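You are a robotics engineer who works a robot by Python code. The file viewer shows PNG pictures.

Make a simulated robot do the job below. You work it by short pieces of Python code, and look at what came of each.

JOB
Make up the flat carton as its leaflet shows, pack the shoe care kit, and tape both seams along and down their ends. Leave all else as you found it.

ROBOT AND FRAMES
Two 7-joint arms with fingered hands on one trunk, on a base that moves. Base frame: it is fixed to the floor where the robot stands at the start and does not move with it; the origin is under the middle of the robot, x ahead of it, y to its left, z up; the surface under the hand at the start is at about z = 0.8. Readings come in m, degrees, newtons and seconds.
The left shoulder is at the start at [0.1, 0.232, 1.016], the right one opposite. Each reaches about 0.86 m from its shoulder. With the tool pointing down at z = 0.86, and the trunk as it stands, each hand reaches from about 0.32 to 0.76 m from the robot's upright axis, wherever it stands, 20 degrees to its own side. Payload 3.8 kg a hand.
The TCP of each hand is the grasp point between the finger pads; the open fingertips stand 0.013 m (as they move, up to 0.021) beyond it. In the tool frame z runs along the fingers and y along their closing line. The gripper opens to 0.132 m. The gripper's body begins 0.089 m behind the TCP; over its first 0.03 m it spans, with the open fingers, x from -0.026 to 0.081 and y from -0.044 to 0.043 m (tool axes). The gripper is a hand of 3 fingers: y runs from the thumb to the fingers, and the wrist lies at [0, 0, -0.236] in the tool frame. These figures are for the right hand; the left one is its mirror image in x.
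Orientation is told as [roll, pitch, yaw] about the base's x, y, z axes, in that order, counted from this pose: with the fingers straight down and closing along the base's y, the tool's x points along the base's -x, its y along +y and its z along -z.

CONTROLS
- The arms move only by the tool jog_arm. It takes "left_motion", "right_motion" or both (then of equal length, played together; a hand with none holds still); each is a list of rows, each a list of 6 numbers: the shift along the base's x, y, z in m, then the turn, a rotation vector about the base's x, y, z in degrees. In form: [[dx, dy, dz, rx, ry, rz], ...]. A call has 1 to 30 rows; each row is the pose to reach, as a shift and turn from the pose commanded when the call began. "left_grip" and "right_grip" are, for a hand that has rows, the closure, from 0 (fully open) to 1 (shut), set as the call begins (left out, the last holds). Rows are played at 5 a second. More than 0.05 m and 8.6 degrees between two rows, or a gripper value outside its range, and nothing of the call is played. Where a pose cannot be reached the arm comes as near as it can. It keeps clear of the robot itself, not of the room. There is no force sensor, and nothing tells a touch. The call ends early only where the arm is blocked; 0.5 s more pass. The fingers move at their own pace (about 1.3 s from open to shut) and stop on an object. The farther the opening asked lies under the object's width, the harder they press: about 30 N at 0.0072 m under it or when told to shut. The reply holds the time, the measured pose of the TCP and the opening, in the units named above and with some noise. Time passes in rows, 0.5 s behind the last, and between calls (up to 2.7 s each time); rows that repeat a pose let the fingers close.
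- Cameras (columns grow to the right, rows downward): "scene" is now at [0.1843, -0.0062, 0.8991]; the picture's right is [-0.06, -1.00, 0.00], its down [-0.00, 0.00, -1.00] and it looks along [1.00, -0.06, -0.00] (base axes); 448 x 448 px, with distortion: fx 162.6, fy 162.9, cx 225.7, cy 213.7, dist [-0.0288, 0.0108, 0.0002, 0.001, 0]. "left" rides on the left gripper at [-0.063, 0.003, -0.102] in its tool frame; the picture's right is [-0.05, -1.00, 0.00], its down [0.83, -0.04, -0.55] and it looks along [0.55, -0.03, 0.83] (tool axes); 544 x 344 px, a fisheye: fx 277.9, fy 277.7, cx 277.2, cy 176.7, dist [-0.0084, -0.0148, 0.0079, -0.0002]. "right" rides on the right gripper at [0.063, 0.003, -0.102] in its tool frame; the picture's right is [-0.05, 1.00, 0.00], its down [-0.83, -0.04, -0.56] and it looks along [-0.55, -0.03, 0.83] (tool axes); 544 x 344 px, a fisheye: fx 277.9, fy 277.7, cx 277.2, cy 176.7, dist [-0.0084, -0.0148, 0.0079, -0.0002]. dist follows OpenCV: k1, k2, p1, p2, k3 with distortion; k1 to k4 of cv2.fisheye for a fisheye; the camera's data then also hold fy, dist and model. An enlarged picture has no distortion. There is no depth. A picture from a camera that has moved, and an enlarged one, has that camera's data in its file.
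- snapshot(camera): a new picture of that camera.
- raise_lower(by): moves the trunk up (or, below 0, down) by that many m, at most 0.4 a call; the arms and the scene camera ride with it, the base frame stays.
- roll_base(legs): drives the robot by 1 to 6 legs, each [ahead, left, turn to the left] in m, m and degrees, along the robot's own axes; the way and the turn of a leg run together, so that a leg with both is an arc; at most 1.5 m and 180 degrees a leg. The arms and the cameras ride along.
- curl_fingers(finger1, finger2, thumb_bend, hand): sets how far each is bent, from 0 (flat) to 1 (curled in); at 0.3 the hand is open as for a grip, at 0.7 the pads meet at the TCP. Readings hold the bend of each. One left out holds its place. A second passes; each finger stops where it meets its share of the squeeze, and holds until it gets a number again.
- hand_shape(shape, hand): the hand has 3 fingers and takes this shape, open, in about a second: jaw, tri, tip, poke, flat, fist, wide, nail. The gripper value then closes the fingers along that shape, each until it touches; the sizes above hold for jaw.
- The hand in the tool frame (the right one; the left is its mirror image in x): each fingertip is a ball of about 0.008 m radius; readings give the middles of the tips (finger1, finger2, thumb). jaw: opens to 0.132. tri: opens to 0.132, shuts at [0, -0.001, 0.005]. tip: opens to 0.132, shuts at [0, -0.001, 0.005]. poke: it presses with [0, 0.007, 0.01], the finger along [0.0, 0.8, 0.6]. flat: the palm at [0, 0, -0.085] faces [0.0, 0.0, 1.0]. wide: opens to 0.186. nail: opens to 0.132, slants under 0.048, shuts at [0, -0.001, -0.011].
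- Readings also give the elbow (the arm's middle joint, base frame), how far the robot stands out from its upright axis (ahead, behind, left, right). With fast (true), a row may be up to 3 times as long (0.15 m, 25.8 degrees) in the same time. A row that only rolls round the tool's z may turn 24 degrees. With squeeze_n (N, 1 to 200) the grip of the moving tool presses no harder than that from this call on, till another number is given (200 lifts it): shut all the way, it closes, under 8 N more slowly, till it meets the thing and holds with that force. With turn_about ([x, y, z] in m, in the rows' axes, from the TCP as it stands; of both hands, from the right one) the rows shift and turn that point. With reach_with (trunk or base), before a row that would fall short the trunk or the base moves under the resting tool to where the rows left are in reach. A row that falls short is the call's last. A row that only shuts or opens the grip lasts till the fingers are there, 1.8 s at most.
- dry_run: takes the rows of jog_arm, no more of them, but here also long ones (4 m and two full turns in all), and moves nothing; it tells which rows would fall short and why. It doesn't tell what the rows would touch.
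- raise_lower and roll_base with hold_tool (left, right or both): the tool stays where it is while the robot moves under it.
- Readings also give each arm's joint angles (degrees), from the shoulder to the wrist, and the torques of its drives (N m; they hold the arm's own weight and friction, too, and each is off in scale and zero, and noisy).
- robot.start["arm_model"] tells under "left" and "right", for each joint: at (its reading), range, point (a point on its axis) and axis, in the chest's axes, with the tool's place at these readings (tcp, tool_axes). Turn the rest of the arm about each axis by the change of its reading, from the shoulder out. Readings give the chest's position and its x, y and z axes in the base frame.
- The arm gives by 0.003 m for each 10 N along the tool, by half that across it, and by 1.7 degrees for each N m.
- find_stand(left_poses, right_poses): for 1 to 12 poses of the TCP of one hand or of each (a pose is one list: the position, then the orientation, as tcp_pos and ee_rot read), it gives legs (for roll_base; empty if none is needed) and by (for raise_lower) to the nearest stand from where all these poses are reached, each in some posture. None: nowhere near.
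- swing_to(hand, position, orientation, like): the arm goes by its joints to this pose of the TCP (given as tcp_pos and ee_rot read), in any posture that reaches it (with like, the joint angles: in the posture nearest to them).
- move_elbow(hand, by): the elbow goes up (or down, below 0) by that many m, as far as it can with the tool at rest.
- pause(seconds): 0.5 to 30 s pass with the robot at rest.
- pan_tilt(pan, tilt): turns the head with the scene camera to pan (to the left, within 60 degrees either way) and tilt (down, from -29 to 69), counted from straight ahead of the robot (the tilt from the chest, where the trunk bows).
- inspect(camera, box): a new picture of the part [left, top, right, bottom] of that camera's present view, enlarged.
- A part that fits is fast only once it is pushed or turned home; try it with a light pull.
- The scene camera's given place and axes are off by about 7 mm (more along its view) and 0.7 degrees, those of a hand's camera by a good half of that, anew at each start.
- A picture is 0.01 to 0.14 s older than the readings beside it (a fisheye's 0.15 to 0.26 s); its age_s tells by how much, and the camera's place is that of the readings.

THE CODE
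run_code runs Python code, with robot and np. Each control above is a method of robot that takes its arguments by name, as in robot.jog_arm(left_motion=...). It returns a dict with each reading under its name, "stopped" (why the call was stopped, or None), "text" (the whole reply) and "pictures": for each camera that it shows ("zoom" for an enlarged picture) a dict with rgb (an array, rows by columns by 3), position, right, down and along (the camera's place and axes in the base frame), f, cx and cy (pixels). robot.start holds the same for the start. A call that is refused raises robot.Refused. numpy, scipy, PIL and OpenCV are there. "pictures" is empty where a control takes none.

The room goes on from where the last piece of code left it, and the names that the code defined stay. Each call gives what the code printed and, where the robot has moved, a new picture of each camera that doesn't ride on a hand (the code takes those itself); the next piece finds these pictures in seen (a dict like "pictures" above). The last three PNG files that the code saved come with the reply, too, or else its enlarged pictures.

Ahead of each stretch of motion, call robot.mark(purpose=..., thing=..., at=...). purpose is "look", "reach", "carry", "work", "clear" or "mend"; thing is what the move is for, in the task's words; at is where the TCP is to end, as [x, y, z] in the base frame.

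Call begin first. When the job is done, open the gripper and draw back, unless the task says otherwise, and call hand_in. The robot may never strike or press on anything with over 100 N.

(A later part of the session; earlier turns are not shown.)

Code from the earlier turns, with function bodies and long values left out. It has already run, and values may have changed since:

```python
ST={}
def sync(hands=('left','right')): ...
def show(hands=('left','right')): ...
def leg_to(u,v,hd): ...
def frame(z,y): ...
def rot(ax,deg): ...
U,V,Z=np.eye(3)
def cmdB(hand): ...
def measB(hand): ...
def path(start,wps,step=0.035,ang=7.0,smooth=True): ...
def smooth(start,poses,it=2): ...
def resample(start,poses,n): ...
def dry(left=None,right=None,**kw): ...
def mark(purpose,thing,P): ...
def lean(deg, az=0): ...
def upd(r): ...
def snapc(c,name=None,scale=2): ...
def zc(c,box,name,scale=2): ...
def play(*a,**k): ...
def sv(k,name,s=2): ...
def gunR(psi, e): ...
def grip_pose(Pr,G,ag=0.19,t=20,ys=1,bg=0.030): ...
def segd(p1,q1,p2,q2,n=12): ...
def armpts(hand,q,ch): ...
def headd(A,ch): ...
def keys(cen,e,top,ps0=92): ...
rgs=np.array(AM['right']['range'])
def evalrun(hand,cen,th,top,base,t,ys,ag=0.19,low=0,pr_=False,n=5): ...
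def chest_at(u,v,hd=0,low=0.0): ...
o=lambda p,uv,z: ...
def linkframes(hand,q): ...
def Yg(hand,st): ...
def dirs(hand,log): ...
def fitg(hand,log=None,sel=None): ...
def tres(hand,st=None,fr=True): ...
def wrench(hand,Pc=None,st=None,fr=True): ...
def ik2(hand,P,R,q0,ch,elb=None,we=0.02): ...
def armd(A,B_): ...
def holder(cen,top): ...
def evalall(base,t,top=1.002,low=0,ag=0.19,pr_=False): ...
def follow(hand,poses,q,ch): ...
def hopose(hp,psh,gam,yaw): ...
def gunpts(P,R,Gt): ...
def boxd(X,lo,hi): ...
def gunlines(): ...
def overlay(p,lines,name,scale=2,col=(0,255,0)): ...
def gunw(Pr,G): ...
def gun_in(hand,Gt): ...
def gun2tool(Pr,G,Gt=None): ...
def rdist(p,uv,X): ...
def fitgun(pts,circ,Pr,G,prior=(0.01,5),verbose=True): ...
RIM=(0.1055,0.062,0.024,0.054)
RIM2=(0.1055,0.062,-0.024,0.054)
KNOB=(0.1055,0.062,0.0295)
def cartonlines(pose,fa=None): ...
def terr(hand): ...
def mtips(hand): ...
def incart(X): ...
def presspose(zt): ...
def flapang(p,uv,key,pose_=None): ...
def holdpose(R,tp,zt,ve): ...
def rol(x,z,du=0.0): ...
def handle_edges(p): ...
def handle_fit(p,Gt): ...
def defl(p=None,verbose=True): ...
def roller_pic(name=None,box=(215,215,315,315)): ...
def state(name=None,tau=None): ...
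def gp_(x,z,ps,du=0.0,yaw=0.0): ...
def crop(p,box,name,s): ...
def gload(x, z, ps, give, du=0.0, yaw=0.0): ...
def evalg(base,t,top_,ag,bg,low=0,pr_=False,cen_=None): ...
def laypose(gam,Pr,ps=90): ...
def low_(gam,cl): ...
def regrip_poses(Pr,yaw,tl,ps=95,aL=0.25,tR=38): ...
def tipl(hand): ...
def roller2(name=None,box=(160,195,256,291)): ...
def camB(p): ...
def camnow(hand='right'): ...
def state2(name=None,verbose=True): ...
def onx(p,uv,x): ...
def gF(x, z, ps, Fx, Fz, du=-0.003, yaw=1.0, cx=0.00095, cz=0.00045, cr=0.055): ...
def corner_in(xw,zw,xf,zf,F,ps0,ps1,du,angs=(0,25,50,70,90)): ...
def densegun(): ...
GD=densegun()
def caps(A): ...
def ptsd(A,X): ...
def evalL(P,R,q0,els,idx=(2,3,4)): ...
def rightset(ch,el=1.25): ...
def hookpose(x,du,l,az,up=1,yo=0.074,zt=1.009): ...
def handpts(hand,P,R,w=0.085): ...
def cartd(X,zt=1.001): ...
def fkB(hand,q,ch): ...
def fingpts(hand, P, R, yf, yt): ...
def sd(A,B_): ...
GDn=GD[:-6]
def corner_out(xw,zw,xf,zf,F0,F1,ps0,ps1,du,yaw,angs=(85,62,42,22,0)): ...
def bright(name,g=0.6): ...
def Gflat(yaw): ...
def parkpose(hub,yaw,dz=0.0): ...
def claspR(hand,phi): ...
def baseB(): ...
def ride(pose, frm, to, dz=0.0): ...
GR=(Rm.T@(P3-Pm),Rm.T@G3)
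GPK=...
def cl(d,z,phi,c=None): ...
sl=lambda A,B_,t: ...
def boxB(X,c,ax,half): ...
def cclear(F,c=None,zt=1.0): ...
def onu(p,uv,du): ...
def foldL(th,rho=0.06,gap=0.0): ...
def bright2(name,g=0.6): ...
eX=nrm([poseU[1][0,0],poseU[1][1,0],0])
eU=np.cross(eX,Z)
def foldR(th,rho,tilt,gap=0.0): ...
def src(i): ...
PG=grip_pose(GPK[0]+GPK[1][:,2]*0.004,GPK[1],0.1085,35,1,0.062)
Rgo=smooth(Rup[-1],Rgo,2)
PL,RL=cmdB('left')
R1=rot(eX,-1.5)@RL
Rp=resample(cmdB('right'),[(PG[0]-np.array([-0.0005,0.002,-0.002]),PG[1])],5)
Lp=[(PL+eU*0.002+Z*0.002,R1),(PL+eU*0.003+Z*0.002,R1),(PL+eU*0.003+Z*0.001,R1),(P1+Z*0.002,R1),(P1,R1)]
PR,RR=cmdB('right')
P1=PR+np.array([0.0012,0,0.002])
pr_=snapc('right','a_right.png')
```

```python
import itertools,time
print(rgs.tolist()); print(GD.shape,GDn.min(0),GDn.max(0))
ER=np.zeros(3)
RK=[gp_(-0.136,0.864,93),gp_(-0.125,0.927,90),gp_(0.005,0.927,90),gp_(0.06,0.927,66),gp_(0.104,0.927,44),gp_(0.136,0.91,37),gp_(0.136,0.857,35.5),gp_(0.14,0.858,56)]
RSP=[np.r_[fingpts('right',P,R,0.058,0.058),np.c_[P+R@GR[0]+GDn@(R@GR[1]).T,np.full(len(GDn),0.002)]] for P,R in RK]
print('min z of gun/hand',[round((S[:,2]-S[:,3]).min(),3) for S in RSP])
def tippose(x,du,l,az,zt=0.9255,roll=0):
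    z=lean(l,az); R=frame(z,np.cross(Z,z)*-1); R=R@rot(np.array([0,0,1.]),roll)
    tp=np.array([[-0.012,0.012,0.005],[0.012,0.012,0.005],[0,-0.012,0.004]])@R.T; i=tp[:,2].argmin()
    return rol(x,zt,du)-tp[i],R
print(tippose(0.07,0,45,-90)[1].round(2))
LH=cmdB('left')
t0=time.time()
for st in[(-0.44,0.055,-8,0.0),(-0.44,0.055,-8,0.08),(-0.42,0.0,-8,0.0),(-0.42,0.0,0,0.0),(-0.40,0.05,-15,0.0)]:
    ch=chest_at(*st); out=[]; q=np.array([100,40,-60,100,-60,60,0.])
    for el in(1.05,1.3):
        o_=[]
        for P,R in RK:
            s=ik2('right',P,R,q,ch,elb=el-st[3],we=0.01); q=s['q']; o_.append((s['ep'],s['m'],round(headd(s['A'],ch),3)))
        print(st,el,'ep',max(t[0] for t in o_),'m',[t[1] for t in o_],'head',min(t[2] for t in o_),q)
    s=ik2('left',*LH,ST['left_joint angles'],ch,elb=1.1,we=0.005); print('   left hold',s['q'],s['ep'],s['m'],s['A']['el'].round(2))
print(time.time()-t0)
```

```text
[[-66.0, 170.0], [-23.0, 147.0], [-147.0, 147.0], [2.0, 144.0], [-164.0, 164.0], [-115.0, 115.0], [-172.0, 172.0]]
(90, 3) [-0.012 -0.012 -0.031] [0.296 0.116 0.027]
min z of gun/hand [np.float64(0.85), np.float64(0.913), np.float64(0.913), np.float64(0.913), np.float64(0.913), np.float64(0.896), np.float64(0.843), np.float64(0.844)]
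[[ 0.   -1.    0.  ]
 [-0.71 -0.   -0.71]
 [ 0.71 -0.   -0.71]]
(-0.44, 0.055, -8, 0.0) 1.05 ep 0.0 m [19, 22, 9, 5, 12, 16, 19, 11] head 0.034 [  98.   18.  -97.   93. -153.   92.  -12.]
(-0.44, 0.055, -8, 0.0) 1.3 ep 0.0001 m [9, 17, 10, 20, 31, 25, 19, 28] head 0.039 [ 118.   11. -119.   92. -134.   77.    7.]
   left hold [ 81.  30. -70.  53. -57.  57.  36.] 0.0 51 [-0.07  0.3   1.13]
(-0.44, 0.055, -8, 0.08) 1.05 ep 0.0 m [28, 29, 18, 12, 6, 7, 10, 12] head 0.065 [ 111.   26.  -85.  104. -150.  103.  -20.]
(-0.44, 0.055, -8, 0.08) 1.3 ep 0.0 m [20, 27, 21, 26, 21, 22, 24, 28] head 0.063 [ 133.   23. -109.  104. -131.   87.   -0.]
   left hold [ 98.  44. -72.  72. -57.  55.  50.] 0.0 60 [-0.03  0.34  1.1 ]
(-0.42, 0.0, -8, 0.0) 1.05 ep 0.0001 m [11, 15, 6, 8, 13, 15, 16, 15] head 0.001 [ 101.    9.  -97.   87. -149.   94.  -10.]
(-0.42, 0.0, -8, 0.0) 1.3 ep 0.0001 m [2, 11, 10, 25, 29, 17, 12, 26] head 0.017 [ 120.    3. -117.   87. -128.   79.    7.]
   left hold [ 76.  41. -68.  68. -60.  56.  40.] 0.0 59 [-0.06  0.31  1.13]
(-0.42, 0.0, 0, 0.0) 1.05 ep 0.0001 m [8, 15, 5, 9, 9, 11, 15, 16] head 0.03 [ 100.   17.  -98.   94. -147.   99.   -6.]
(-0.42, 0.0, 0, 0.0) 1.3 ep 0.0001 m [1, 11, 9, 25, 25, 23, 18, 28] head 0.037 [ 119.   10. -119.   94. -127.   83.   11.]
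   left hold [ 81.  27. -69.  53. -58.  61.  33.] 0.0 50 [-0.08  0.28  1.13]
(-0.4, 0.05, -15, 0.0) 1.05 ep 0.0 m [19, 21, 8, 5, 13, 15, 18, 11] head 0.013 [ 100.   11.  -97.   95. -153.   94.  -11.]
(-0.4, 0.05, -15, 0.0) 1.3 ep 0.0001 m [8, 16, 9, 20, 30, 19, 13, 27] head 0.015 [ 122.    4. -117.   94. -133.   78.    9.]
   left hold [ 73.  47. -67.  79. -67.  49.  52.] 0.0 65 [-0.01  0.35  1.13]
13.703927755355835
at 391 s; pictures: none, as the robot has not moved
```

```python
t0=time.time()
def rightset(ch,el=1.25,q=(120,25,-100,100,-110,80,0)):
    out=[]; q=np.array(q,float); mm=99
    for P,R in RK:
        s=ik2('right',P,R,q,ch,elb=el,we=0.01); q=s['q']; out.append((s['A'],P+R@GR[0]+GD@(R@GR[1]).T)); mm=min(mm,s['m'] if s['ep']<0.002 else -1)
    return out,mm,min(headd(a[0],ch) for a in out)
for st in[(-0.44,0.055,-8,0.08),(-0.44,0.055,-8,0.0)]:
    ch=chest_at(*st); RS_,mm,hd_=rightset(ch,1.28-st[3]); print(st,mm,round(hd_,3),[a[0]['el'].round(2).tolist() for a in RS_[2::2]])
    out=[]
    for l,az,x in itertools.product((58,68,76),(-60,-45,-30),(-0.08,-0.02)):
        P,R=tippose(x,-0.06,l,az); F=fingpts('left',P,R,0.012,0.012); dr=min(sd(F,S) for S in RSP[2:])
        for q0 in([40,35,-45,90,-130,40,100],[30,10,-40,90,0,-50,-40]):
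            b=evalL(P,R,q0,(0.9,1.0),idx=(2,3,4,5,6,7))
            if b: out.append((round(min(dr,b[0]),3),'dr %.3f'%dr,tuple(float(v) for v in b[:5])+b[5:],l,az,x))
    out.sort(key=lambda t:-t[0])
    for t in out[:4]: print('  ',t)
    for t in [t for t in out if t[2][5][5]>0][:4]: print('  +',t)
print(time.time()-t0)
```

```text
(-0.44, 0.055, -8, 0.08) 20 0.063 [[-0.23, -0.44, 1.19], [-0.12, -0.18, 1.26], [-0.13, -0.08, 1.23]]
   (np.float64(0.021), 'dr 0.029', (0.021, 0.026, 0.021, 0.054, 28.0, [68.0, 5.0, -53.0, 96.0, -19.0, -72.0, -31.0], [-0.12, 0.19, 0.9], [-0.11, -0.09, 1.0]), 76, -30, -0.08)
   (np.float64(0.013), 'dr 0.028', (0.013, 0.013, 0.02, 0.054, 26.0, [70.0, 3.0, -49.0, 95.0, -10.0, -77.0, -37.0], [-0.12, 0.18, 0.91], [-0.1, -0.1, 1.03]), 68, -30, -0.08)
   (np.float64(0.003), 'dr 0.019', (0.003, 0.003, 0.02, 0.074, 35.0, [66.0, 12.0, -50.0, 100.0, -4.0, -55.0, -42.0], [-0.11, 0.23, 0.9], [-0.07, -0.04, 1.0]), 76, -45, -0.08)
   (np.float64(-0.001), 'dr 0.011', (-0.001, -0.001, 0.019, 0.048, 23.0, [74.0, -0.0, -43.0, 91.0, -0.0, -84.0, -43.0], [-0.11, 0.16, 0.93], [-0.08, -0.11, 1.06]), 58, -30, -0.08)
  + (np.float64(-0.019), 'dr -0.007', (-0.019, -0.019, 0.018, 0.086, 7.0, [59.0, 9.0, -35.0, 97.0, -157.0, 45.0, 100.0], [-0.14, 0.23, 0.87], [-0.02, -0.01, 1.0]), 76, -60, -0.08)
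  + (np.float64(-0.041), 'dr -0.006', (-0.041, -0.041, 0.016, 0.1, 11.0, [69.0, 15.0, -42.0, 96.0, -153.0, 51.0, 111.0], [-0.1, 0.24, 0.91], [-0.02, -0.02, 1.03]), 68, -60, -0.08)
  + (np.float64(-0.048), 'dr -0.029', (-0.048, -0.048, -0.005, 0.11, 9.0, [61.0, 26.0, -43.0, 107.0, -155.0, 41.0, 115.0], [-0.11, 0.32, 0.9], [-0.03, 0.05, 1.0]), 76, -60, -0.02)
  + (np.float64(-0.064), 'dr -0.008', (-0.064, -0.064, 0.016, 0.088, 5.0, [81.0, 15.0, -52.0, 95.0, -159.0, 70.0, 137.0], [-0.07, 0.22, 0.97], [-0.05, -0.07, 1.06]), 58, -45, -0.08)
(-0.44, 0.055, -8, 0.0) 10 0.038 [[-0.24, -0.42, 1.25], [-0.15, -0.14, 1.31], [-0.15, -0.06, 1.24]]
   (np.float64(0.021), 'dr 0.029', (0.021, 0.029, 0.021, 0.028, 20.0, [48.0, -3.0, -51.0, 81.0, -29.0, -54.0, -30.0], [-0.2, 0.19, 0.95], [-0.11, -0.09, 1.0]), 76, -30, -0.08)
   (np.float64(0.015), 'dr 0.028', (0.015, 0.015, 0.02, 0.026, 19.0, [51.0, -4.0, -48.0, 81.0, -18.0, -60.0, -38.0], [-0.19, 0.18, 0.96], [-0.1, -0.1, 1.03]), 68, -30, -0.08)
   (np.float64(0.009), 'dr 0.019', (0.009, 0.009, 0.02, 0.049, 25.0, [45.0, 2.0, -44.0, 84.0, -9.0, -38.0, -52.0], [-0.2, 0.22, 0.94], [-0.07, -0.04, 1.0]), 76, -45, -0.08)
   (np.float64(-0.001), 'dr 0.008', (-0.001, 0.026, -0.001, 0.036, 27.0, [40.0, 4.0, -48.0, 94.0, -26.0, -54.0, -38.0], [-0.22, 0.24, 0.92], [-0.12, -0.03, 1.0]), 76, -30, -0.02)
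  + (np.float64(-0.019), 'dr -0.007', (-0.019, -0.019, 0.018, 0.071, 14.0, [45.0, 3.0, -36.0, 80.0, -150.0, 30.0, 86.0], [-0.19, 0.23, 0.94], [-0.02, -0.01, 1.0]), 76, -60, -0.08)
  + (np.float64(-0.037), 'dr -0.006', (-0.037, -0.037, 0.016, 0.071, 13.0, [49.0, 3.0, -36.0, 81.0, -151.0, 41.0, 91.0], [-0.17, 0.23, 0.96], [-0.02, -0.02, 1.03]), 68, -60, -0.08)
  + (np.float64(-0.048), 'dr -0.029', (-0.048, -0.048, -0.005, 0.099, 19.0, [41.0, 13.0, -37.0, 90.0, -145.0, 31.0, 88.0], [-0.19, 0.29, 0.93], [-0.03, 0.05, 1.0]), 76, -60, -0.02)
  + (np.float64(-0.066), 'dr -0.027', (-0.066, -0.066, 0.012, 0.085, 17.0, [58.0, 6.0, -41.0, 78.0, -147.0, 50.0, 98.0], [-0.14, 0.22, 0.99], [-0.01, -0.04, 1.06]), 58, -60, -0.08)
35.024656772613525
at 391 s; pictures: none, as the robot has not moved
```

```python
t0=time.time()
RK[2]=gp_(0.028,0.927,90); RSP=[np.r_[fingpts('right',P,R,0.058,0.058),np.c_[P+R@GR[0]+GDn@(R@GR[1]).T,np.full(len(GDn),0.002)]] for P,R in RK]
def armd2(A,B_):
    S=lambda A:[(A['sh'],A['el'],.05),(A['el'],A['wr'],.045),(A['wr'],A['palm'],.047)]
    return min(segd(a,b,c,d)-r1-r2 for a,b,r1 in S(A) for c,d,r2 in S(B_))
for st in[(-0.44,0.055,-8,0.08),(-0.48,0.055,-8,0.08),(-0.48,0.0,-8,0.08),(-0.47,0.03,0,0.08),(-0.50,0.03,-15,0.08)]:
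    ch=chest_at(*st); RS_,mm,hd_=rightset(ch,1.2); RS2_,mm2,hd2_=rightset(ch,1.1)
    s=ik2('left',*LH,ST['left_joint angles'],ch,elb=1.1,we=0.005)
    print(st,mm,mm2,round(hd_,3),round(hd2_,3),'hold',s['q'],s['ep'],'ext',np.linalg.norm(s['A']['wr']-s['A']['sh']).round(3))
    out=[]
    for l,az,x in itertools.product((72,79),(-35,-22),(-0.08,-0.04)):
        P,R=tippose(x,-0.06,l,az); F=fingpts('left',P,R,0.012,0.012); dr=min(sd(F,S) for S in RSP[2:])
        s=ik2('left',P,R,[60,5,-50,96,-15,-65,-35],ch,elb=0.89,we=0.01)
        da=[min(armd2(s['A'],a[0]) for a in RS[2:]) for RS in(RS_,RS2_)]
        out.append((round(float(min(dr,da[0],headd(s['A'],ch))),3),'dr %.3f da %.3f %.3f head %.3f'%(dr,da[0],da[1],headd(s['A'],ch)),s['ep'],s['m'],s['q'].tolist(),s['A']['el'].round(2).tolist(),l,az,x))
    out.sort(key=lambda t:-t[0])
    for t in out[:3]: print('  ',t)
print(time.time()-t0)
```

```text
(-0.44, 0.055, -8, 0.08) 20 13 0.063 0.064 hold [ 98.  44. -72.  72. -57.  55.  50.] 0.0 ext 0.537
   (0.038, 'dr 0.038 da 0.042 0.042 head 0.045', 0.0, 24, [69.0, 1.0, -56.0, 92.0, -28.0, -78.0, -24.0], [-0.13, 0.17, 0.9], 79, -22, -0.08)
   (0.029, 'dr 0.029 da 0.032 0.032 head 0.045', 0.0, 22, [71.0, -1.0, -52.0, 92.0, -20.0, -81.0, -29.0], [-0.13, 0.16, 0.91], 72, -22, -0.08)
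   (0.027, 'dr 0.032 da 0.027 0.027 head 0.060', 0.0, 31, [67.0, 8.0, -54.0, 98.0, -18.0, -64.0, -31.0], [-0.12, 0.21, 0.89], 79, -35, -0.08)
(-0.48, 0.055, -8, 0.08) 23 18 0.093 0.093 hold [100.  38. -72.  56. -53.  61.  41.] 0.0 ext 0.575
   (0.038, 'dr 0.038 da 0.045 0.045 head 0.054', 0.0, 24, [70.0, 1.0, -52.0, 86.0, -27.0, -71.0, -25.0], [-0.17, 0.17, 0.91], 79, -22, -0.08)
   (0.032, 'dr 0.032 da 0.035 0.035 head 0.074', 0.0, 31, [67.0, 8.0, -49.0, 92.0, -16.0, -57.0, -34.0], [-0.16, 0.21, 0.9], 79, -35, -0.08)
   (0.029, 'dr 0.029 da 0.032 0.032 head 0.047', 0.0, 23, [72.0, -0.0, -48.0, 86.0, -19.0, -75.0, -31.0], [-0.16, 0.16, 0.91], 72, -22, -0.08)
(-0.48, 0.0, -8, 0.08) 18 18 0.074 0.072 hold [ 97.  46. -71.  63. -52.  62.  40.] 0.0 ext 0.561
   (0.038, 'dr 0.038 da 0.045 0.045 head 0.064', 0.0, 32, [65.0, 9.0, -52.0, 98.0, -24.0, -73.0, -28.0], [-0.16, 0.16, 0.89], 79, -22, -0.08)
   (0.032, 'dr 0.032 da 0.038 0.038 head 0.082', 0.0, 39, [63.0, 16.0, -49.0, 102.0, -13.0, -59.0, -34.0], [-0.15, 0.21, 0.89], 79, -35, -0.08)
   (0.029, 'dr 0.029 da 0.032 0.032 head 0.063', 0.0, 30, [66.0, 7.0, -47.0, 98.0, -17.0, -77.0, -34.0], [-0.16, 0.15, 0.89], 72, -22, -0.08)
(-0.47, 0.03, 0, 0.08) 18 13 0.1 0.101 hold [103.  28. -73.  47. -51.  65.  36.] 0.0 ext 0.592
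   (0.038, 'dr 0.038 da 0.045 0.045 head 0.040', 0.0, 21, [72.0, -2.0, -57.0, 86.0, -24.0, -69.0, -24.0], [-0.18, 0.17, 0.91], 79, -22, -0.08)
   (0.032, 'dr 0.032 da 0.038 0.038 head 0.062', 0.0, 27, [69.0, 4.0, -53.0, 91.0, -14.0, -54.0, -35.0], [-0.17, 0.21, 0.9], 79, -35, -0.08)
   (0.029, 'dr 0.029 da 0.032 0.032 head 0.033', 0.0, 20, [74.0, -3.0, -53.0, 86.0, -16.0, -73.0, -30.0], [-0.17, 0.16, 0.92], 72, -22, -0.08)
(-0.5, 0.03, -15, 0.08) 17 18 0.064 0.061 hold [ 95.  51. -70.  64. -52.  61.  42.] 0.0 ext 0.558
   (0.038, 'dr 0.038 da 0.045 0.045 head 0.080', 0.0, 34, [65.0, 11.0, -47.0, 95.0, -26.0, -73.0, -28.0], [-0.16, 0.16, 0.89], 79, -22, -0.08)
   (0.032, 'dr 0.032 da 0.037 0.037 head 0.099', 0.0, 41, [63.0, 18.0, -45.0, 100.0, -14.0, -60.0, -34.0], [-0.15, 0.21, 0.89], 79, -35, -0.08)
   (0.029, 'dr 0.029 da 0.032 0.032 head 0.078', 0.0, 31, [66.0, 8.0, -42.0, 95.0, -19.0, -77.0, -35.0], [-0.16, 0.15, 0.89], 72, -22, -0.08)
20.724711179733276
at 391 s; pictures: none, as the robot has not moved
```

```python
S0=(-0.314,-0.303,0.2); S1=(-0.485,0.01,-10.0)
pr_=snapc('right','a_right.png'); overlay(pr_,gunw(*GPK),'a_right.png')
pre1=gp_(-0.185,0.885,93,du=-0.075); pre0=ride(pre1,S1,S0); print(pre0[0],pre0[1].round(2))
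PR,RR=cmdB('right')
Rp=path((PR,RR),[(PR+Z*0.006,RR,0.006),(PR+Z*0.022,RR,0.016),(PR+np.array([-0.004,0.003,0.055]),sl(RR,pre0[1],0.08),0.03),(PR*0.35+pre0[0]*0.65+Z*0.035+np.array([-0.012,0,0]),sl(RR,pre0[1],0.55),0.03),(pre0[0],pre0[1],0.03)],ang=8.0)
Rp=Rp[:2]+smooth(Rp[1],Rp[2:],1); print(len(Rp))
for P,R in Rp:
    g=P+R@GR[0]+GDn@(R@GR[1]).T; F=fingpts('right',P,R,0.06,0.06); print(P.round(3),'gun umax %.3f zmin %.3f vmax %.3f'%(g[:,0].max(),g[:,2].min(),g[:,1].max()),'hand umax %.3f'%(F[:,0]+F[:,3]).max())
dry(right=Rp)
```

```text
[ 0.29769459 -0.59880068  0.98899298] [[ 0.5   0.19  0.84]
 [ 0.07 -0.98  0.18]
 [ 0.86 -0.03 -0.5 ]]
20
[ 0.299 -0.604  0.846] gun umax 0.376 zmin 0.805 vmax -0.483 hand umax 0.376
[ 0.299 -0.604  0.862] gun umax 0.376 zmin 0.821 vmax -0.483 hand umax 0.376
[ 0.297 -0.602  0.879] gun umax 0.370 zmin 0.838 vmax -0.480 hand umax 0.374
[ 0.296 -0.601  0.894] gun umax 0.363 zmin 0.850 vmax -0.476 hand umax 0.371
[ 0.294 -0.601  0.905] gun umax 0.364 zmin 0.857 vmax -0.471 hand umax 0.367
[ 0.293 -0.601  0.915] gun umax 0.376 zmin 0.862 vmax -0.468 hand umax 0.363
[ 0.292 -0.601  0.924] gun umax 0.385 zmin 0.868 vmax -0.465 hand umax 0.358
[ 0.291 -0.601  0.934] gun umax 0.392 zmin 0.875 vmax -0.463 hand umax 0.352
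[ 0.29  -0.601  0.943] gun umax 0.396 zmin 0.881 vmax -0.463 hand umax 0.346
[ 0.289 -0.601  0.953] gun umax 0.398 zmin 0.888 vmax -0.464 hand umax 0.340
[ 0.287 -0.601  0.962] gun umax 0.397 zmin 0.891 vmax -0.467 hand umax 0.333
[ 0.287 -0.6    0.97 ] gun umax 0.394 zmin 0.893 vmax -0.470 hand umax 0.328
[ 0.288 -0.6    0.974] gun umax 0.391 zmin 0.891 vmax -0.474 hand umax 0.323
[ 0.289 -0.6    0.976] gun umax 0.385 zmin 0.887 vmax -0.479 hand umax 0.320
[ 0.291 -0.6    0.978] gun umax 0.378 zmin 0.884 vmax -0.486 hand umax 0.316
[ 0.292 -0.6    0.98 ] gun umax 0.369 zmin 0.881 vmax -0.492 hand umax 0.312
[ 0.293 -0.599  0.983] gun umax 0.357 zmin 0.878 vmax -0.499 hand umax 0.310
[ 0.295 -0.599  0.985] gun umax 0.345 zmin 0.876 vmax -0.504 hand umax 0.316
[ 0.296 -0.599  0.987] gun umax 0.341 zmin 0.874 vmax -0.509 hand umax 0.322
[ 0.298 -0.599  0.989] gun umax 0.345 zmin 0.873 vmax -0.514 hand umax 0.328
every row is in reach
right fingertips at the last pose, as now bent (base frame): [[0.729, -0.419, 0.992], [0.717, -0.423, 0.972], [0.684, -0.307, 0.986]]
at 391 s; pictures: scene, a_right.png
```

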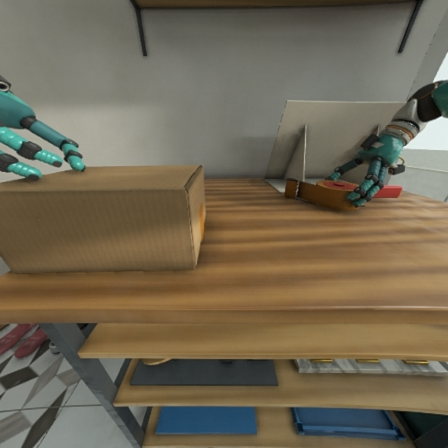

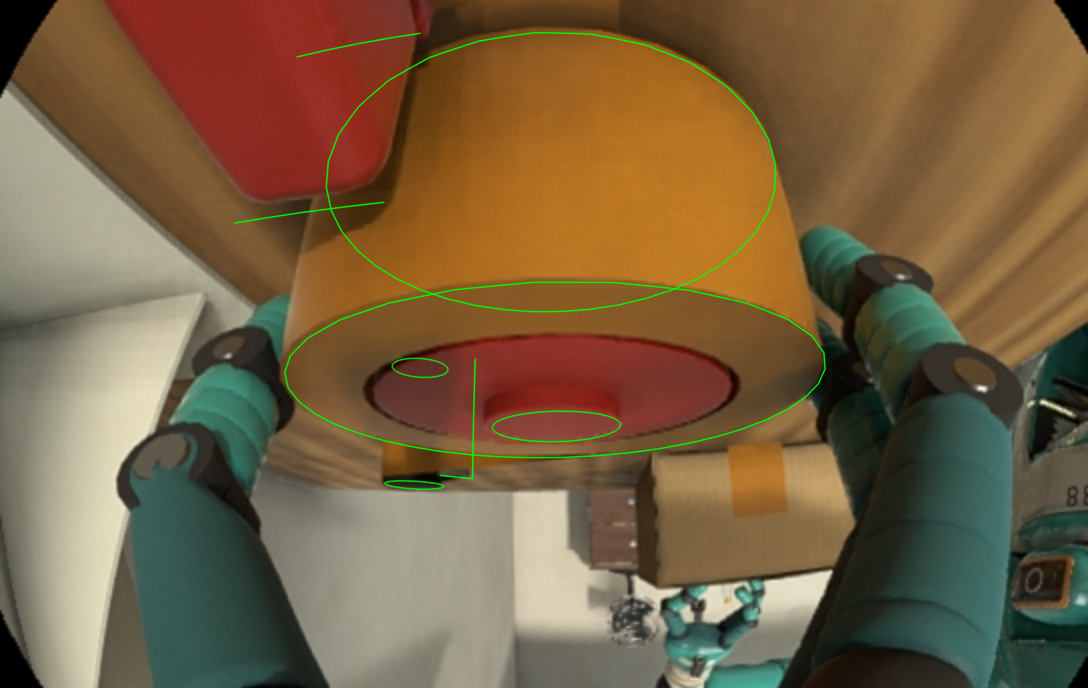

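```python
r=play(right=[cmdB('right')],rg=1.0)
print(ST['right_fingertips'],'tips in gun frame',((mtips('right')-GPK[0])@GPK[1]).round(4))
print(ST['left_fingertips'],ST['left_bend'],incart(mtips('left')).round(4),wrench('left')[0],wrench('right')[0])
pr_=snapc('right','a_right.png'); overlay(pr_,gunw(*GPK),'a_right.png')
```

```text
t 391.3 stopped: None | base uv [-0.314 -0.303] hd 0.2 chest [-0.279 -0.303  1.101]
  right P [ 0.2988 -0.6019  0.8396] z [ 0.01  0.57 -0.82] y [-1.   -0.   -0.01] w 0.1 bend [0.4, 0.4, 0.4] q [81.5, 65.0, -52.0, 57.9, -64.2, 82.1, 6.0] elb [ 0.   -0.76  1.05] ('err', array([-0.0005,  0.0018, -0.0008]))
[[0.011, 0.0571, 0.0056], [-0.0117, 0.0569, 0.0062], [0.0004, -0.0589, 0.0058]] tips in gun frame [[ 0.1145  0.1179 -0.004 ]
 [ 0.0956  0.1178  0.0086]
 [ 0.1056  0.0019  0.0026]]
[[-0.0119, 0.0425, 0.005], [0.0125, 0.0258, 0.0049], [0.0, -0.0208, 0.0008]] [0.49, 0.59, 0.6] [[-0.0452  0.0778  0.9237]
 [-0.0261  0.0607  0.9385]
 [ 0.0191  0.0723  0.9258]] [-5.3 -1.1 14.3] [ 1.3 -0.3  1. ]
at 391 s; pictures: scene, a_right.png
```

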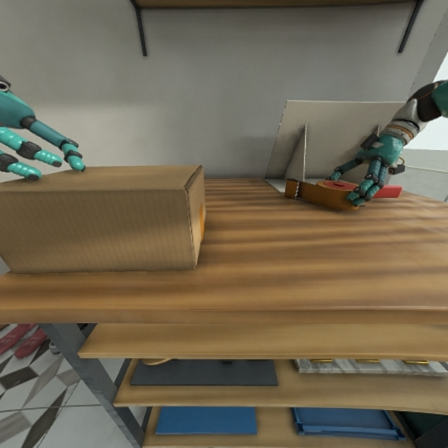

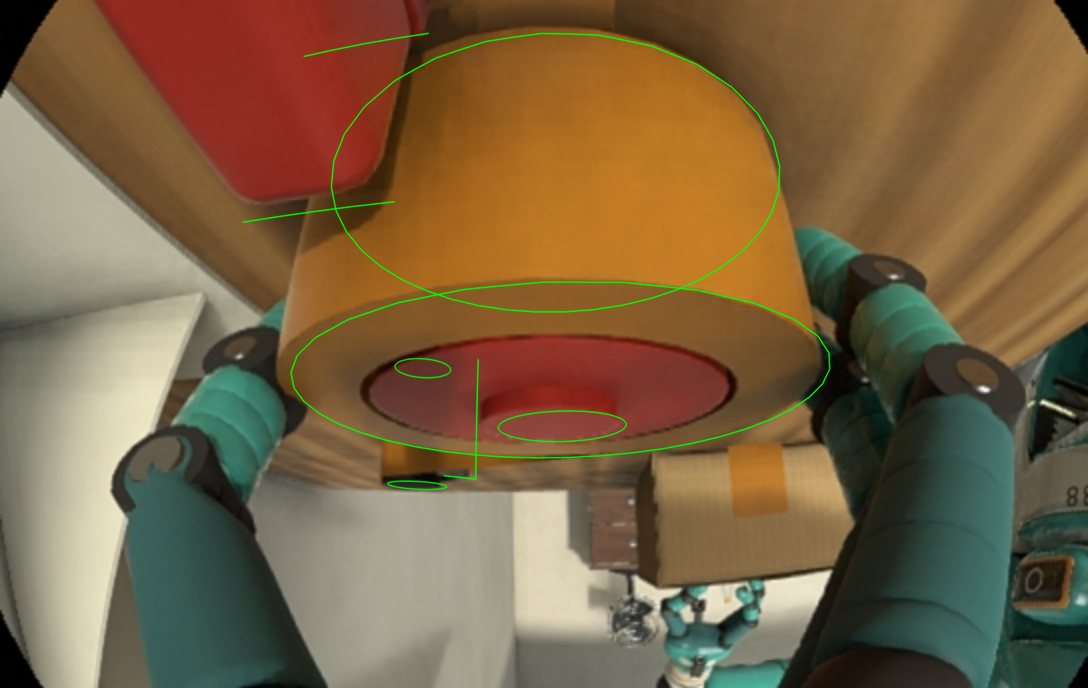

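```python
PL,RL=cmdB('left'); Lp=resample((PL,RL),[(PL-eU*0.002-Z*0.001,RL)],len(Rp))
mark('carry','tape gun',Rp[-1][0])
r=play(left=Lp,right=Rp)
print(ST['right_fingertips']); print(ST['left_fingertips'],ST['left_bend'],incart(mtips('left')).round(4),wrench('left')[0],wrench('right')[0])
pz=zc('right',[122,110,422,250],'rz.png'); overlay(pz,gunw(*gun_in('right',GR)),'rz2.png'); ps_=snapc('scene','a_scene.png'); overlay(ps_,gunw(*gun_in('right',GR)),'a_scene.png')
```

```text
t 395.8 stopped: None | base uv [-0.314 -0.303] hd 0.2 chest [-0.279 -0.303  1.101]
  left P [ 0.1346 -0.0629  0.9311] z [-0.08 -0.71 -0.7 ] y [-0.99 -0.03  0.14] w 0.0445 bend [0.5, 0.6, 0.6] q [76.9, 94.9, -57.3, 105.1, -38.7, 66.0, 22.5] elb [-0.12  0.23  1.14] ('err', array([-0.0006,  0.0001,  0.0056]))
  right P [ 0.2975 -0.5969  0.9862] z [ 0.84  0.18 -0.51] y [ 0.19 -0.98 -0.03] w 0.0979 bend [0.4, 0.4, 0.41] q [73.9, 95.9, -50.6, 123.0, -135.6, 40.8, -25.2] elb [-0.12 -0.84  1.14] ('err', array([-0.0002,  0.0019, -0.0028]))
[[0.0116, 0.0579, 0.0066], [-0.0121, 0.0587, 0.0045], [-0.0002, -0.0574, 0.0035]]
[[-0.0121, 0.0407, 0.0054], [0.0118, 0.0247, 0.004], [0.0008, -0.0225, 0.0021]] [0.5, 0.6, 0.6] [[-0.0438  0.0768  0.9246]
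 [-0.0253  0.061   0.9402]
 [ 0.0204  0.0701  0.927 ]] [-2.6 -1.4 16.4] [ 1.5 -0.  -4.3]
at 396 s; pictures: scene, rz.png, rz2.png, a_scene.png
```

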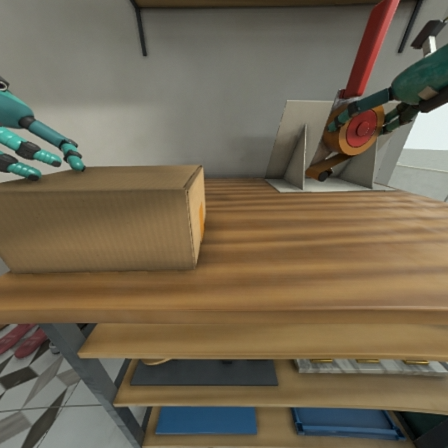

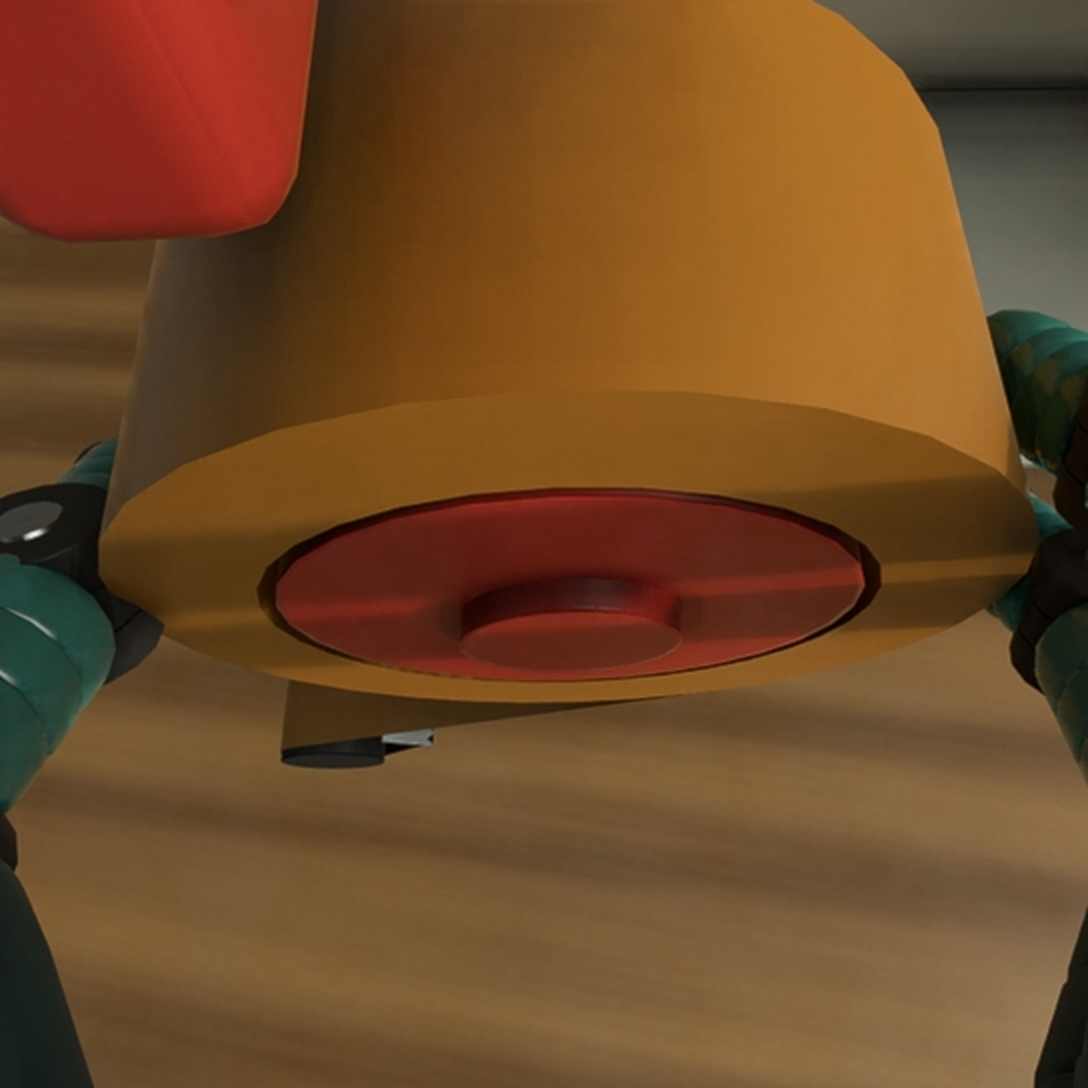

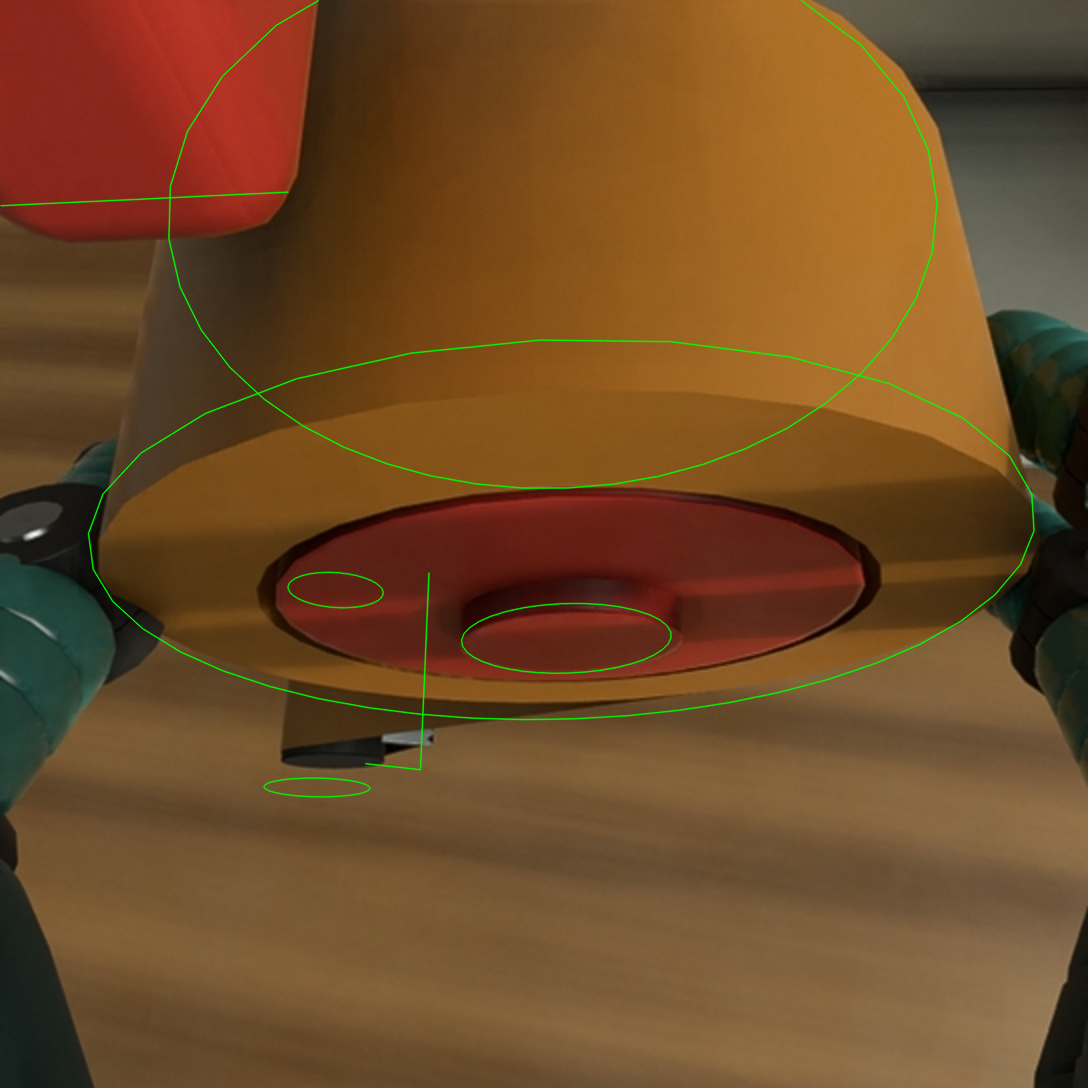

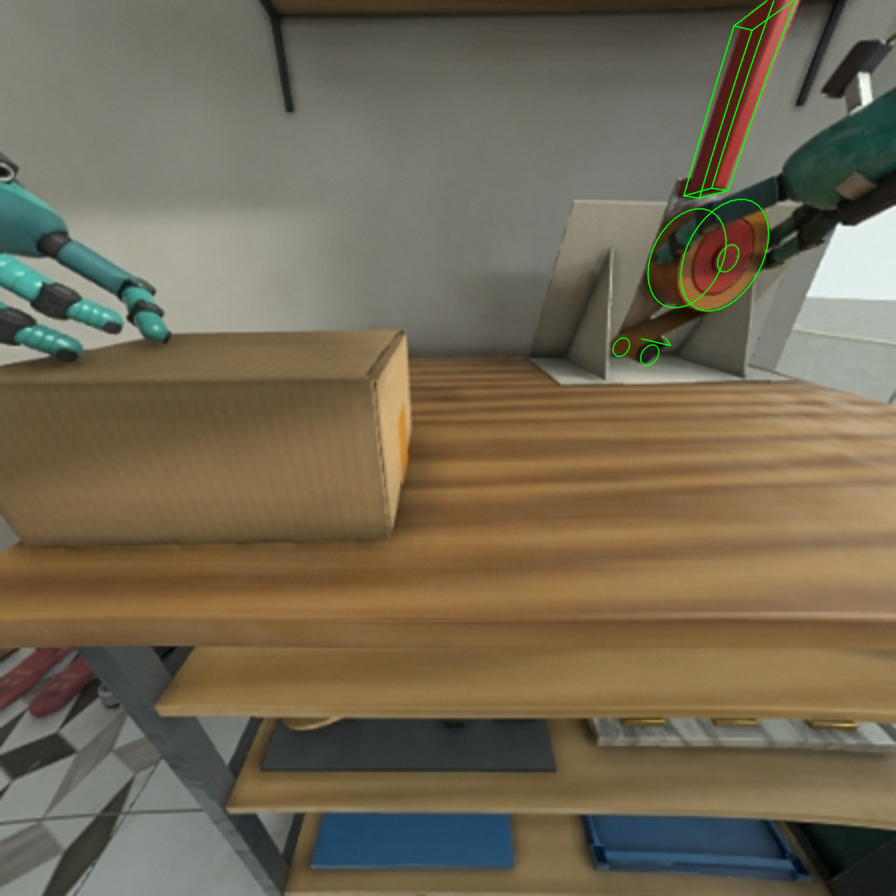

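```python
rim=[(100,545),(125,502),(185,463),(270,432),(400,402),(530,391),(680,392),(825,408),(930,436),(1000,472),(1036,525),(1025,575),(960,622),(840,667),(690,695),(550,703),(400,696),(290,680),(180,643)]
rim2=[(830,8),(905,72),(938,128)]
Pr,G=gun_in('right',GR)
P3,G3=fitgun([(pz,(572,641),KNOB)],[(pz,rim,RIM),(pz,rim2,RIM2),(pz,[(282,758),(332,768),(383,760)],(0,0,0.025,0.012))],Pr,G,prior=(0.01,5))
Pm,Rm=measB('right'); GRold=GR; GR=(Rm.T@(P3-Pm),Rm.T@G3); GR0=GR; print(GR,GRold); print('tips',((mtips('right')-P3)@G3).round(4))
overlay(pz,gunw(P3,G3),'rz2.png'); overlay(ps_,gunw(P3,G3),'a_scene.png')
Pc,Rc=camnow(); GC=(Rc.T@(P3-Pc),Rc.T@G3); PAIRS=[]
x_,p_,s_=roller2('rz.png'); print(x_,s_)
print(leg_to(*S1))
```

```text
roller [ 0.2965 -0.5311  0.8813] shift [ 0.007  -0.0011 -0.0008] rot [-0.2 -3.4 -0.5] res [1.9 0.  0.  0.  0.1 0.1 0.2 0.2 0.2 0.1 0.1 0.2 0.2 0.  0.  0.1 0.  0.
 0.1 0.  0.1 0.2 0.2 0.1 0.1 0. ]
(array([-0.08627021, -0.06160644,  0.06406804]), array([[ 0.83365483, -0.00200079, -0.55228219],
       [ 0.00575152,  0.99997066,  0.00505911],
       [-0.55225586,  0.00739401, -0.83364188]])) (array([-0.08898471, -0.06403407,  0.0579349 ]), array([[ 0.86431895, -0.01204789, -0.50279976],
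       [ 0.02102924,  0.99970448,  0.01219499],
       [-0.50250425,  0.02111386, -0.86431689]]))
tips [[ 0.114   0.1189 -0.0055]
 [ 0.0954  0.1197  0.0093]
 [ 0.1052  0.0036  0.003 ]]
[-0.01230257  0.02688777] [ 210  227  167   48 5722]
[-0.1976229047077846, 0.2978358997668295, -10.2]
at 396 s; pictures: rz2.png, a_scene.png, rz.png
```

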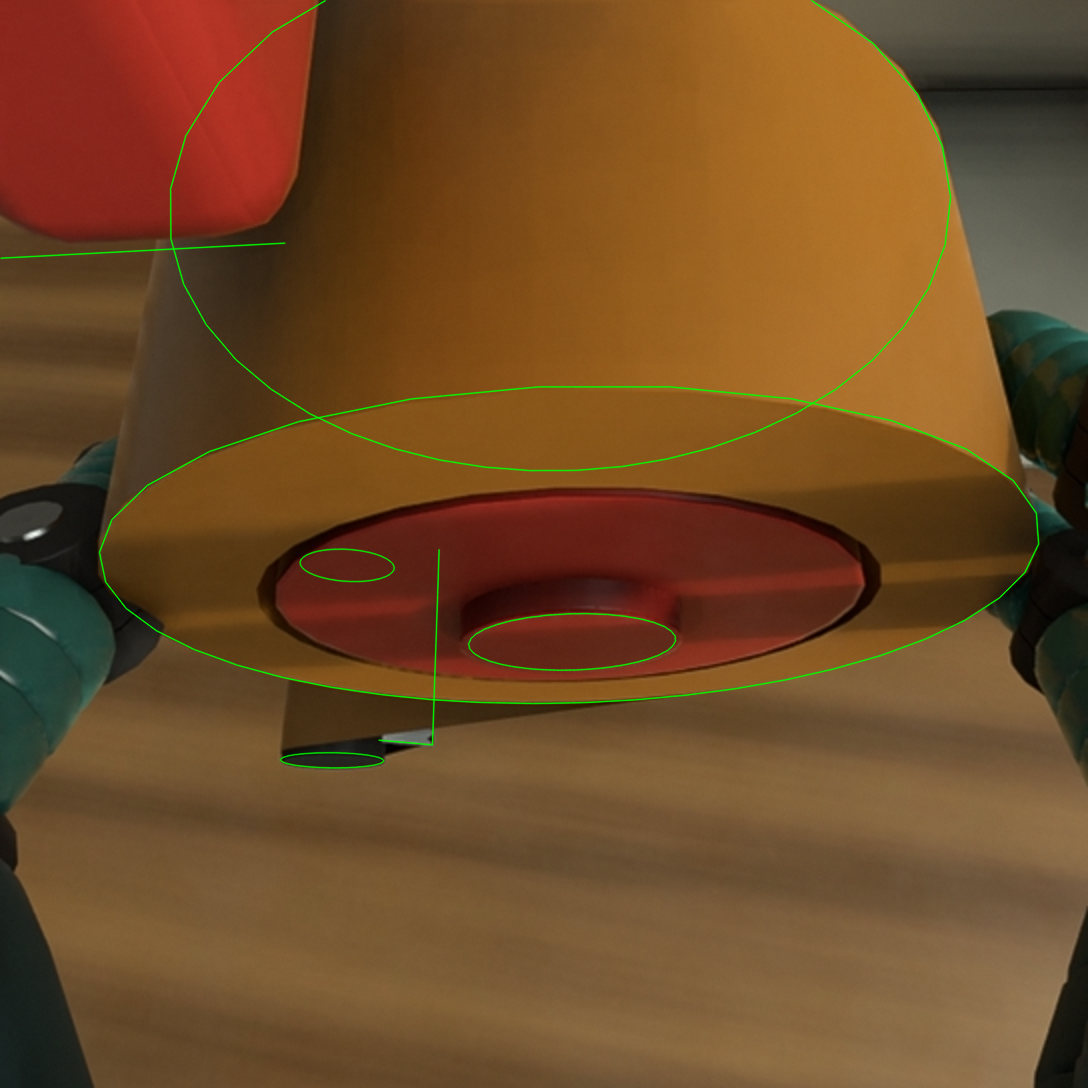

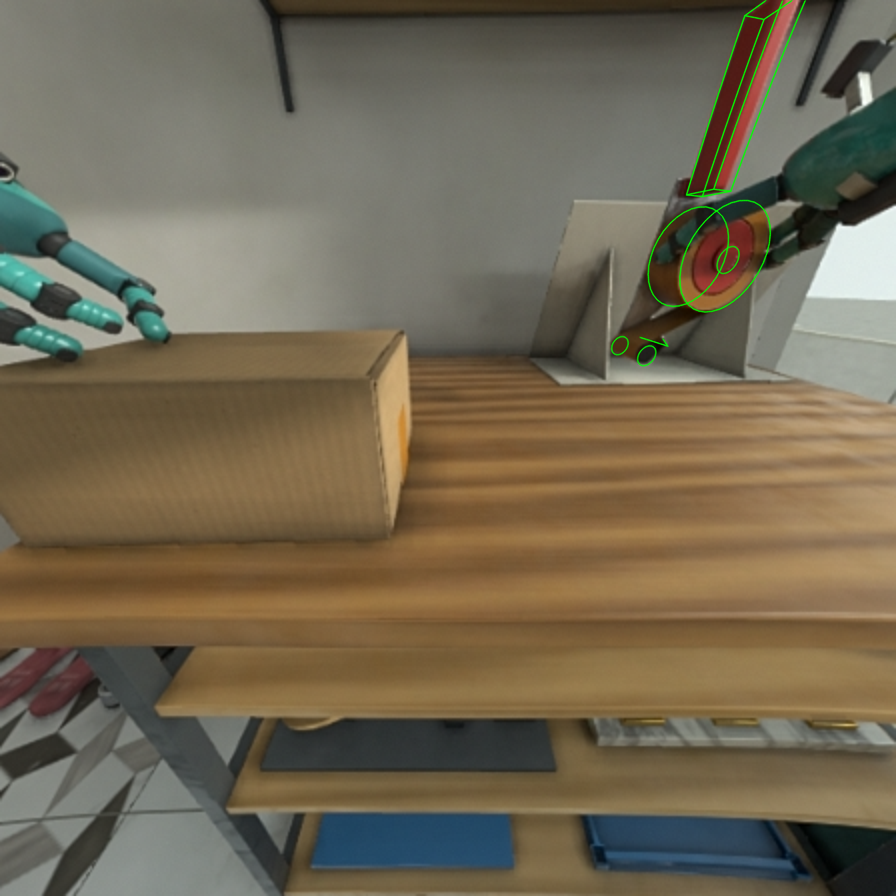

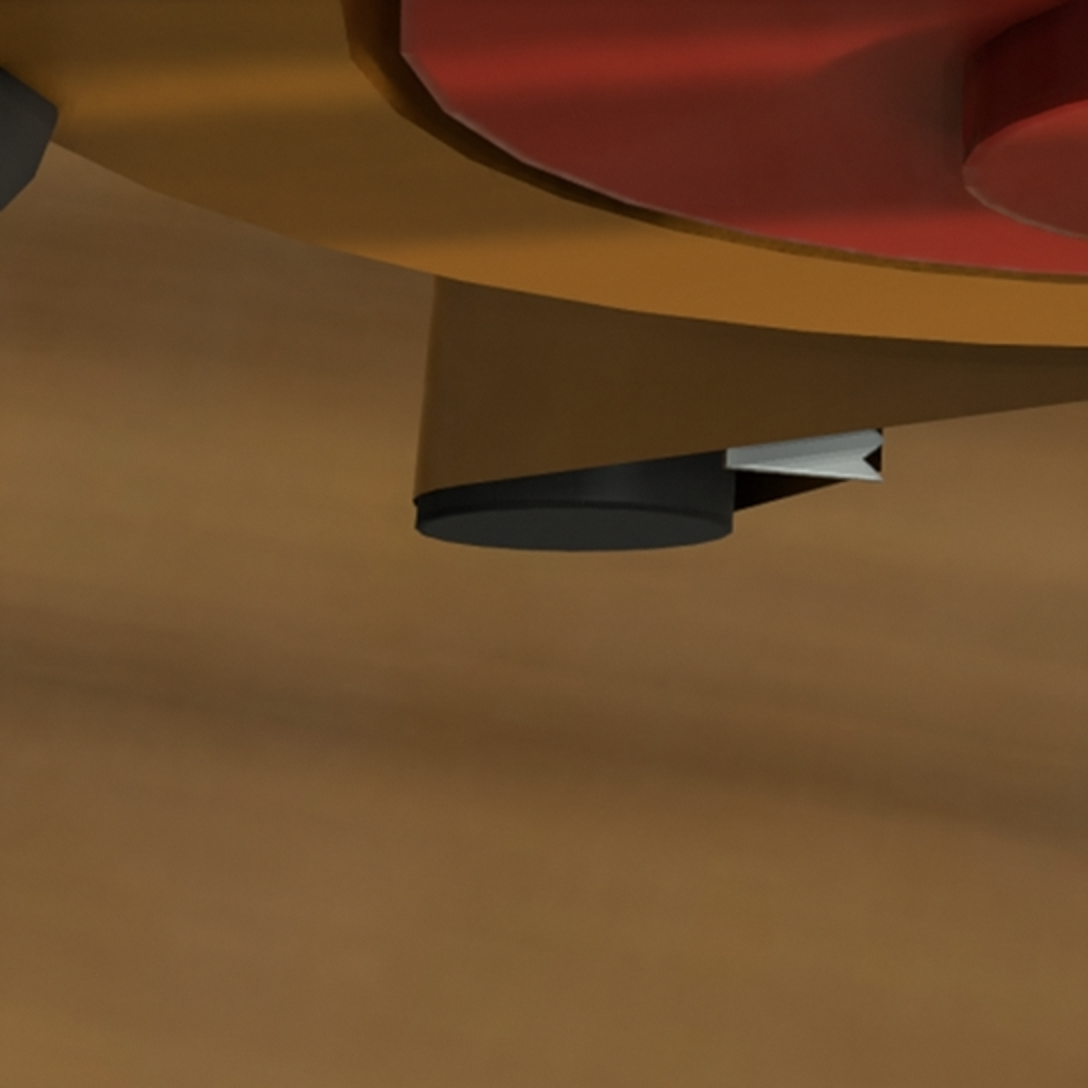

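```python
PX2=np.array([210,275.]); LC=cmdB('left'); LM=measB('left')
mark('carry','tape gun',pre1[0])
r=upd(robot.roll_base(legs=[leg_to(*S1)],hold_tool='left')); sync(['right']); show(); print(r['stopped'],LC[0],LM[0])
print(ST['left_fingertips'],ST['left_bend'],incart(mtips('left')).round(4),wrench('left')[0],wrench('right')[0])
pl_=snapc('left','a_left.png'); pr_=snapc('right','a_right.png'); ps_=snapc('scene','a_scene.png')
```

```text
t 403.6 stopped: None | base uv [-0.482  0.004] hd -9.7 chest [-0.45   0.002  1.1  ]
  left P [ 0.1346 -0.0592  0.9313] z [-0.07 -0.72 -0.69] y [-0.99 -0.05  0.14] w 0.0437 bend [0.51, 0.59, 0.59] q [99.0, 54.1, -66.0, 74.7, -57.7, 59.6, 47.9] elb [-0.06  0.33  1.09] ('err', array([-0.0006,  0.0037,  0.0058]))
  right P [ 0.0681 -0.3828  0.987 ] z [ 0.86  0.04 -0.51] y [ 0.03 -1.   -0.03] w 0.0979 bend [0.4, 0.4, 0.41] q [73.9, 95.9, -50.6, 123.0, -135.6, 40.8, -25.3] elb [-0.39 -0.55  1.14] ('err', array([0., 0., 0.]))
None [ 0.13523237 -0.06294935  0.92546348] [ 0.13462483 -0.06286266  0.9311    ]
[[-0.0121, 0.0397, 0.0052], [0.0126, 0.0263, 0.0052], [0.0006, -0.0232, 0.0018]] [0.51, 0.59, 0.59] [[-0.0427  0.0798  0.9248]
 [-0.0267  0.0628  0.9403]
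 [ 0.0212  0.0745  0.9272]] [-1.3 -3.3 12.5] [ 1.3 -0.5 -4.6]
at 404 s; pictures: scene, a_left.png, a_right.png, a_scene.png
```

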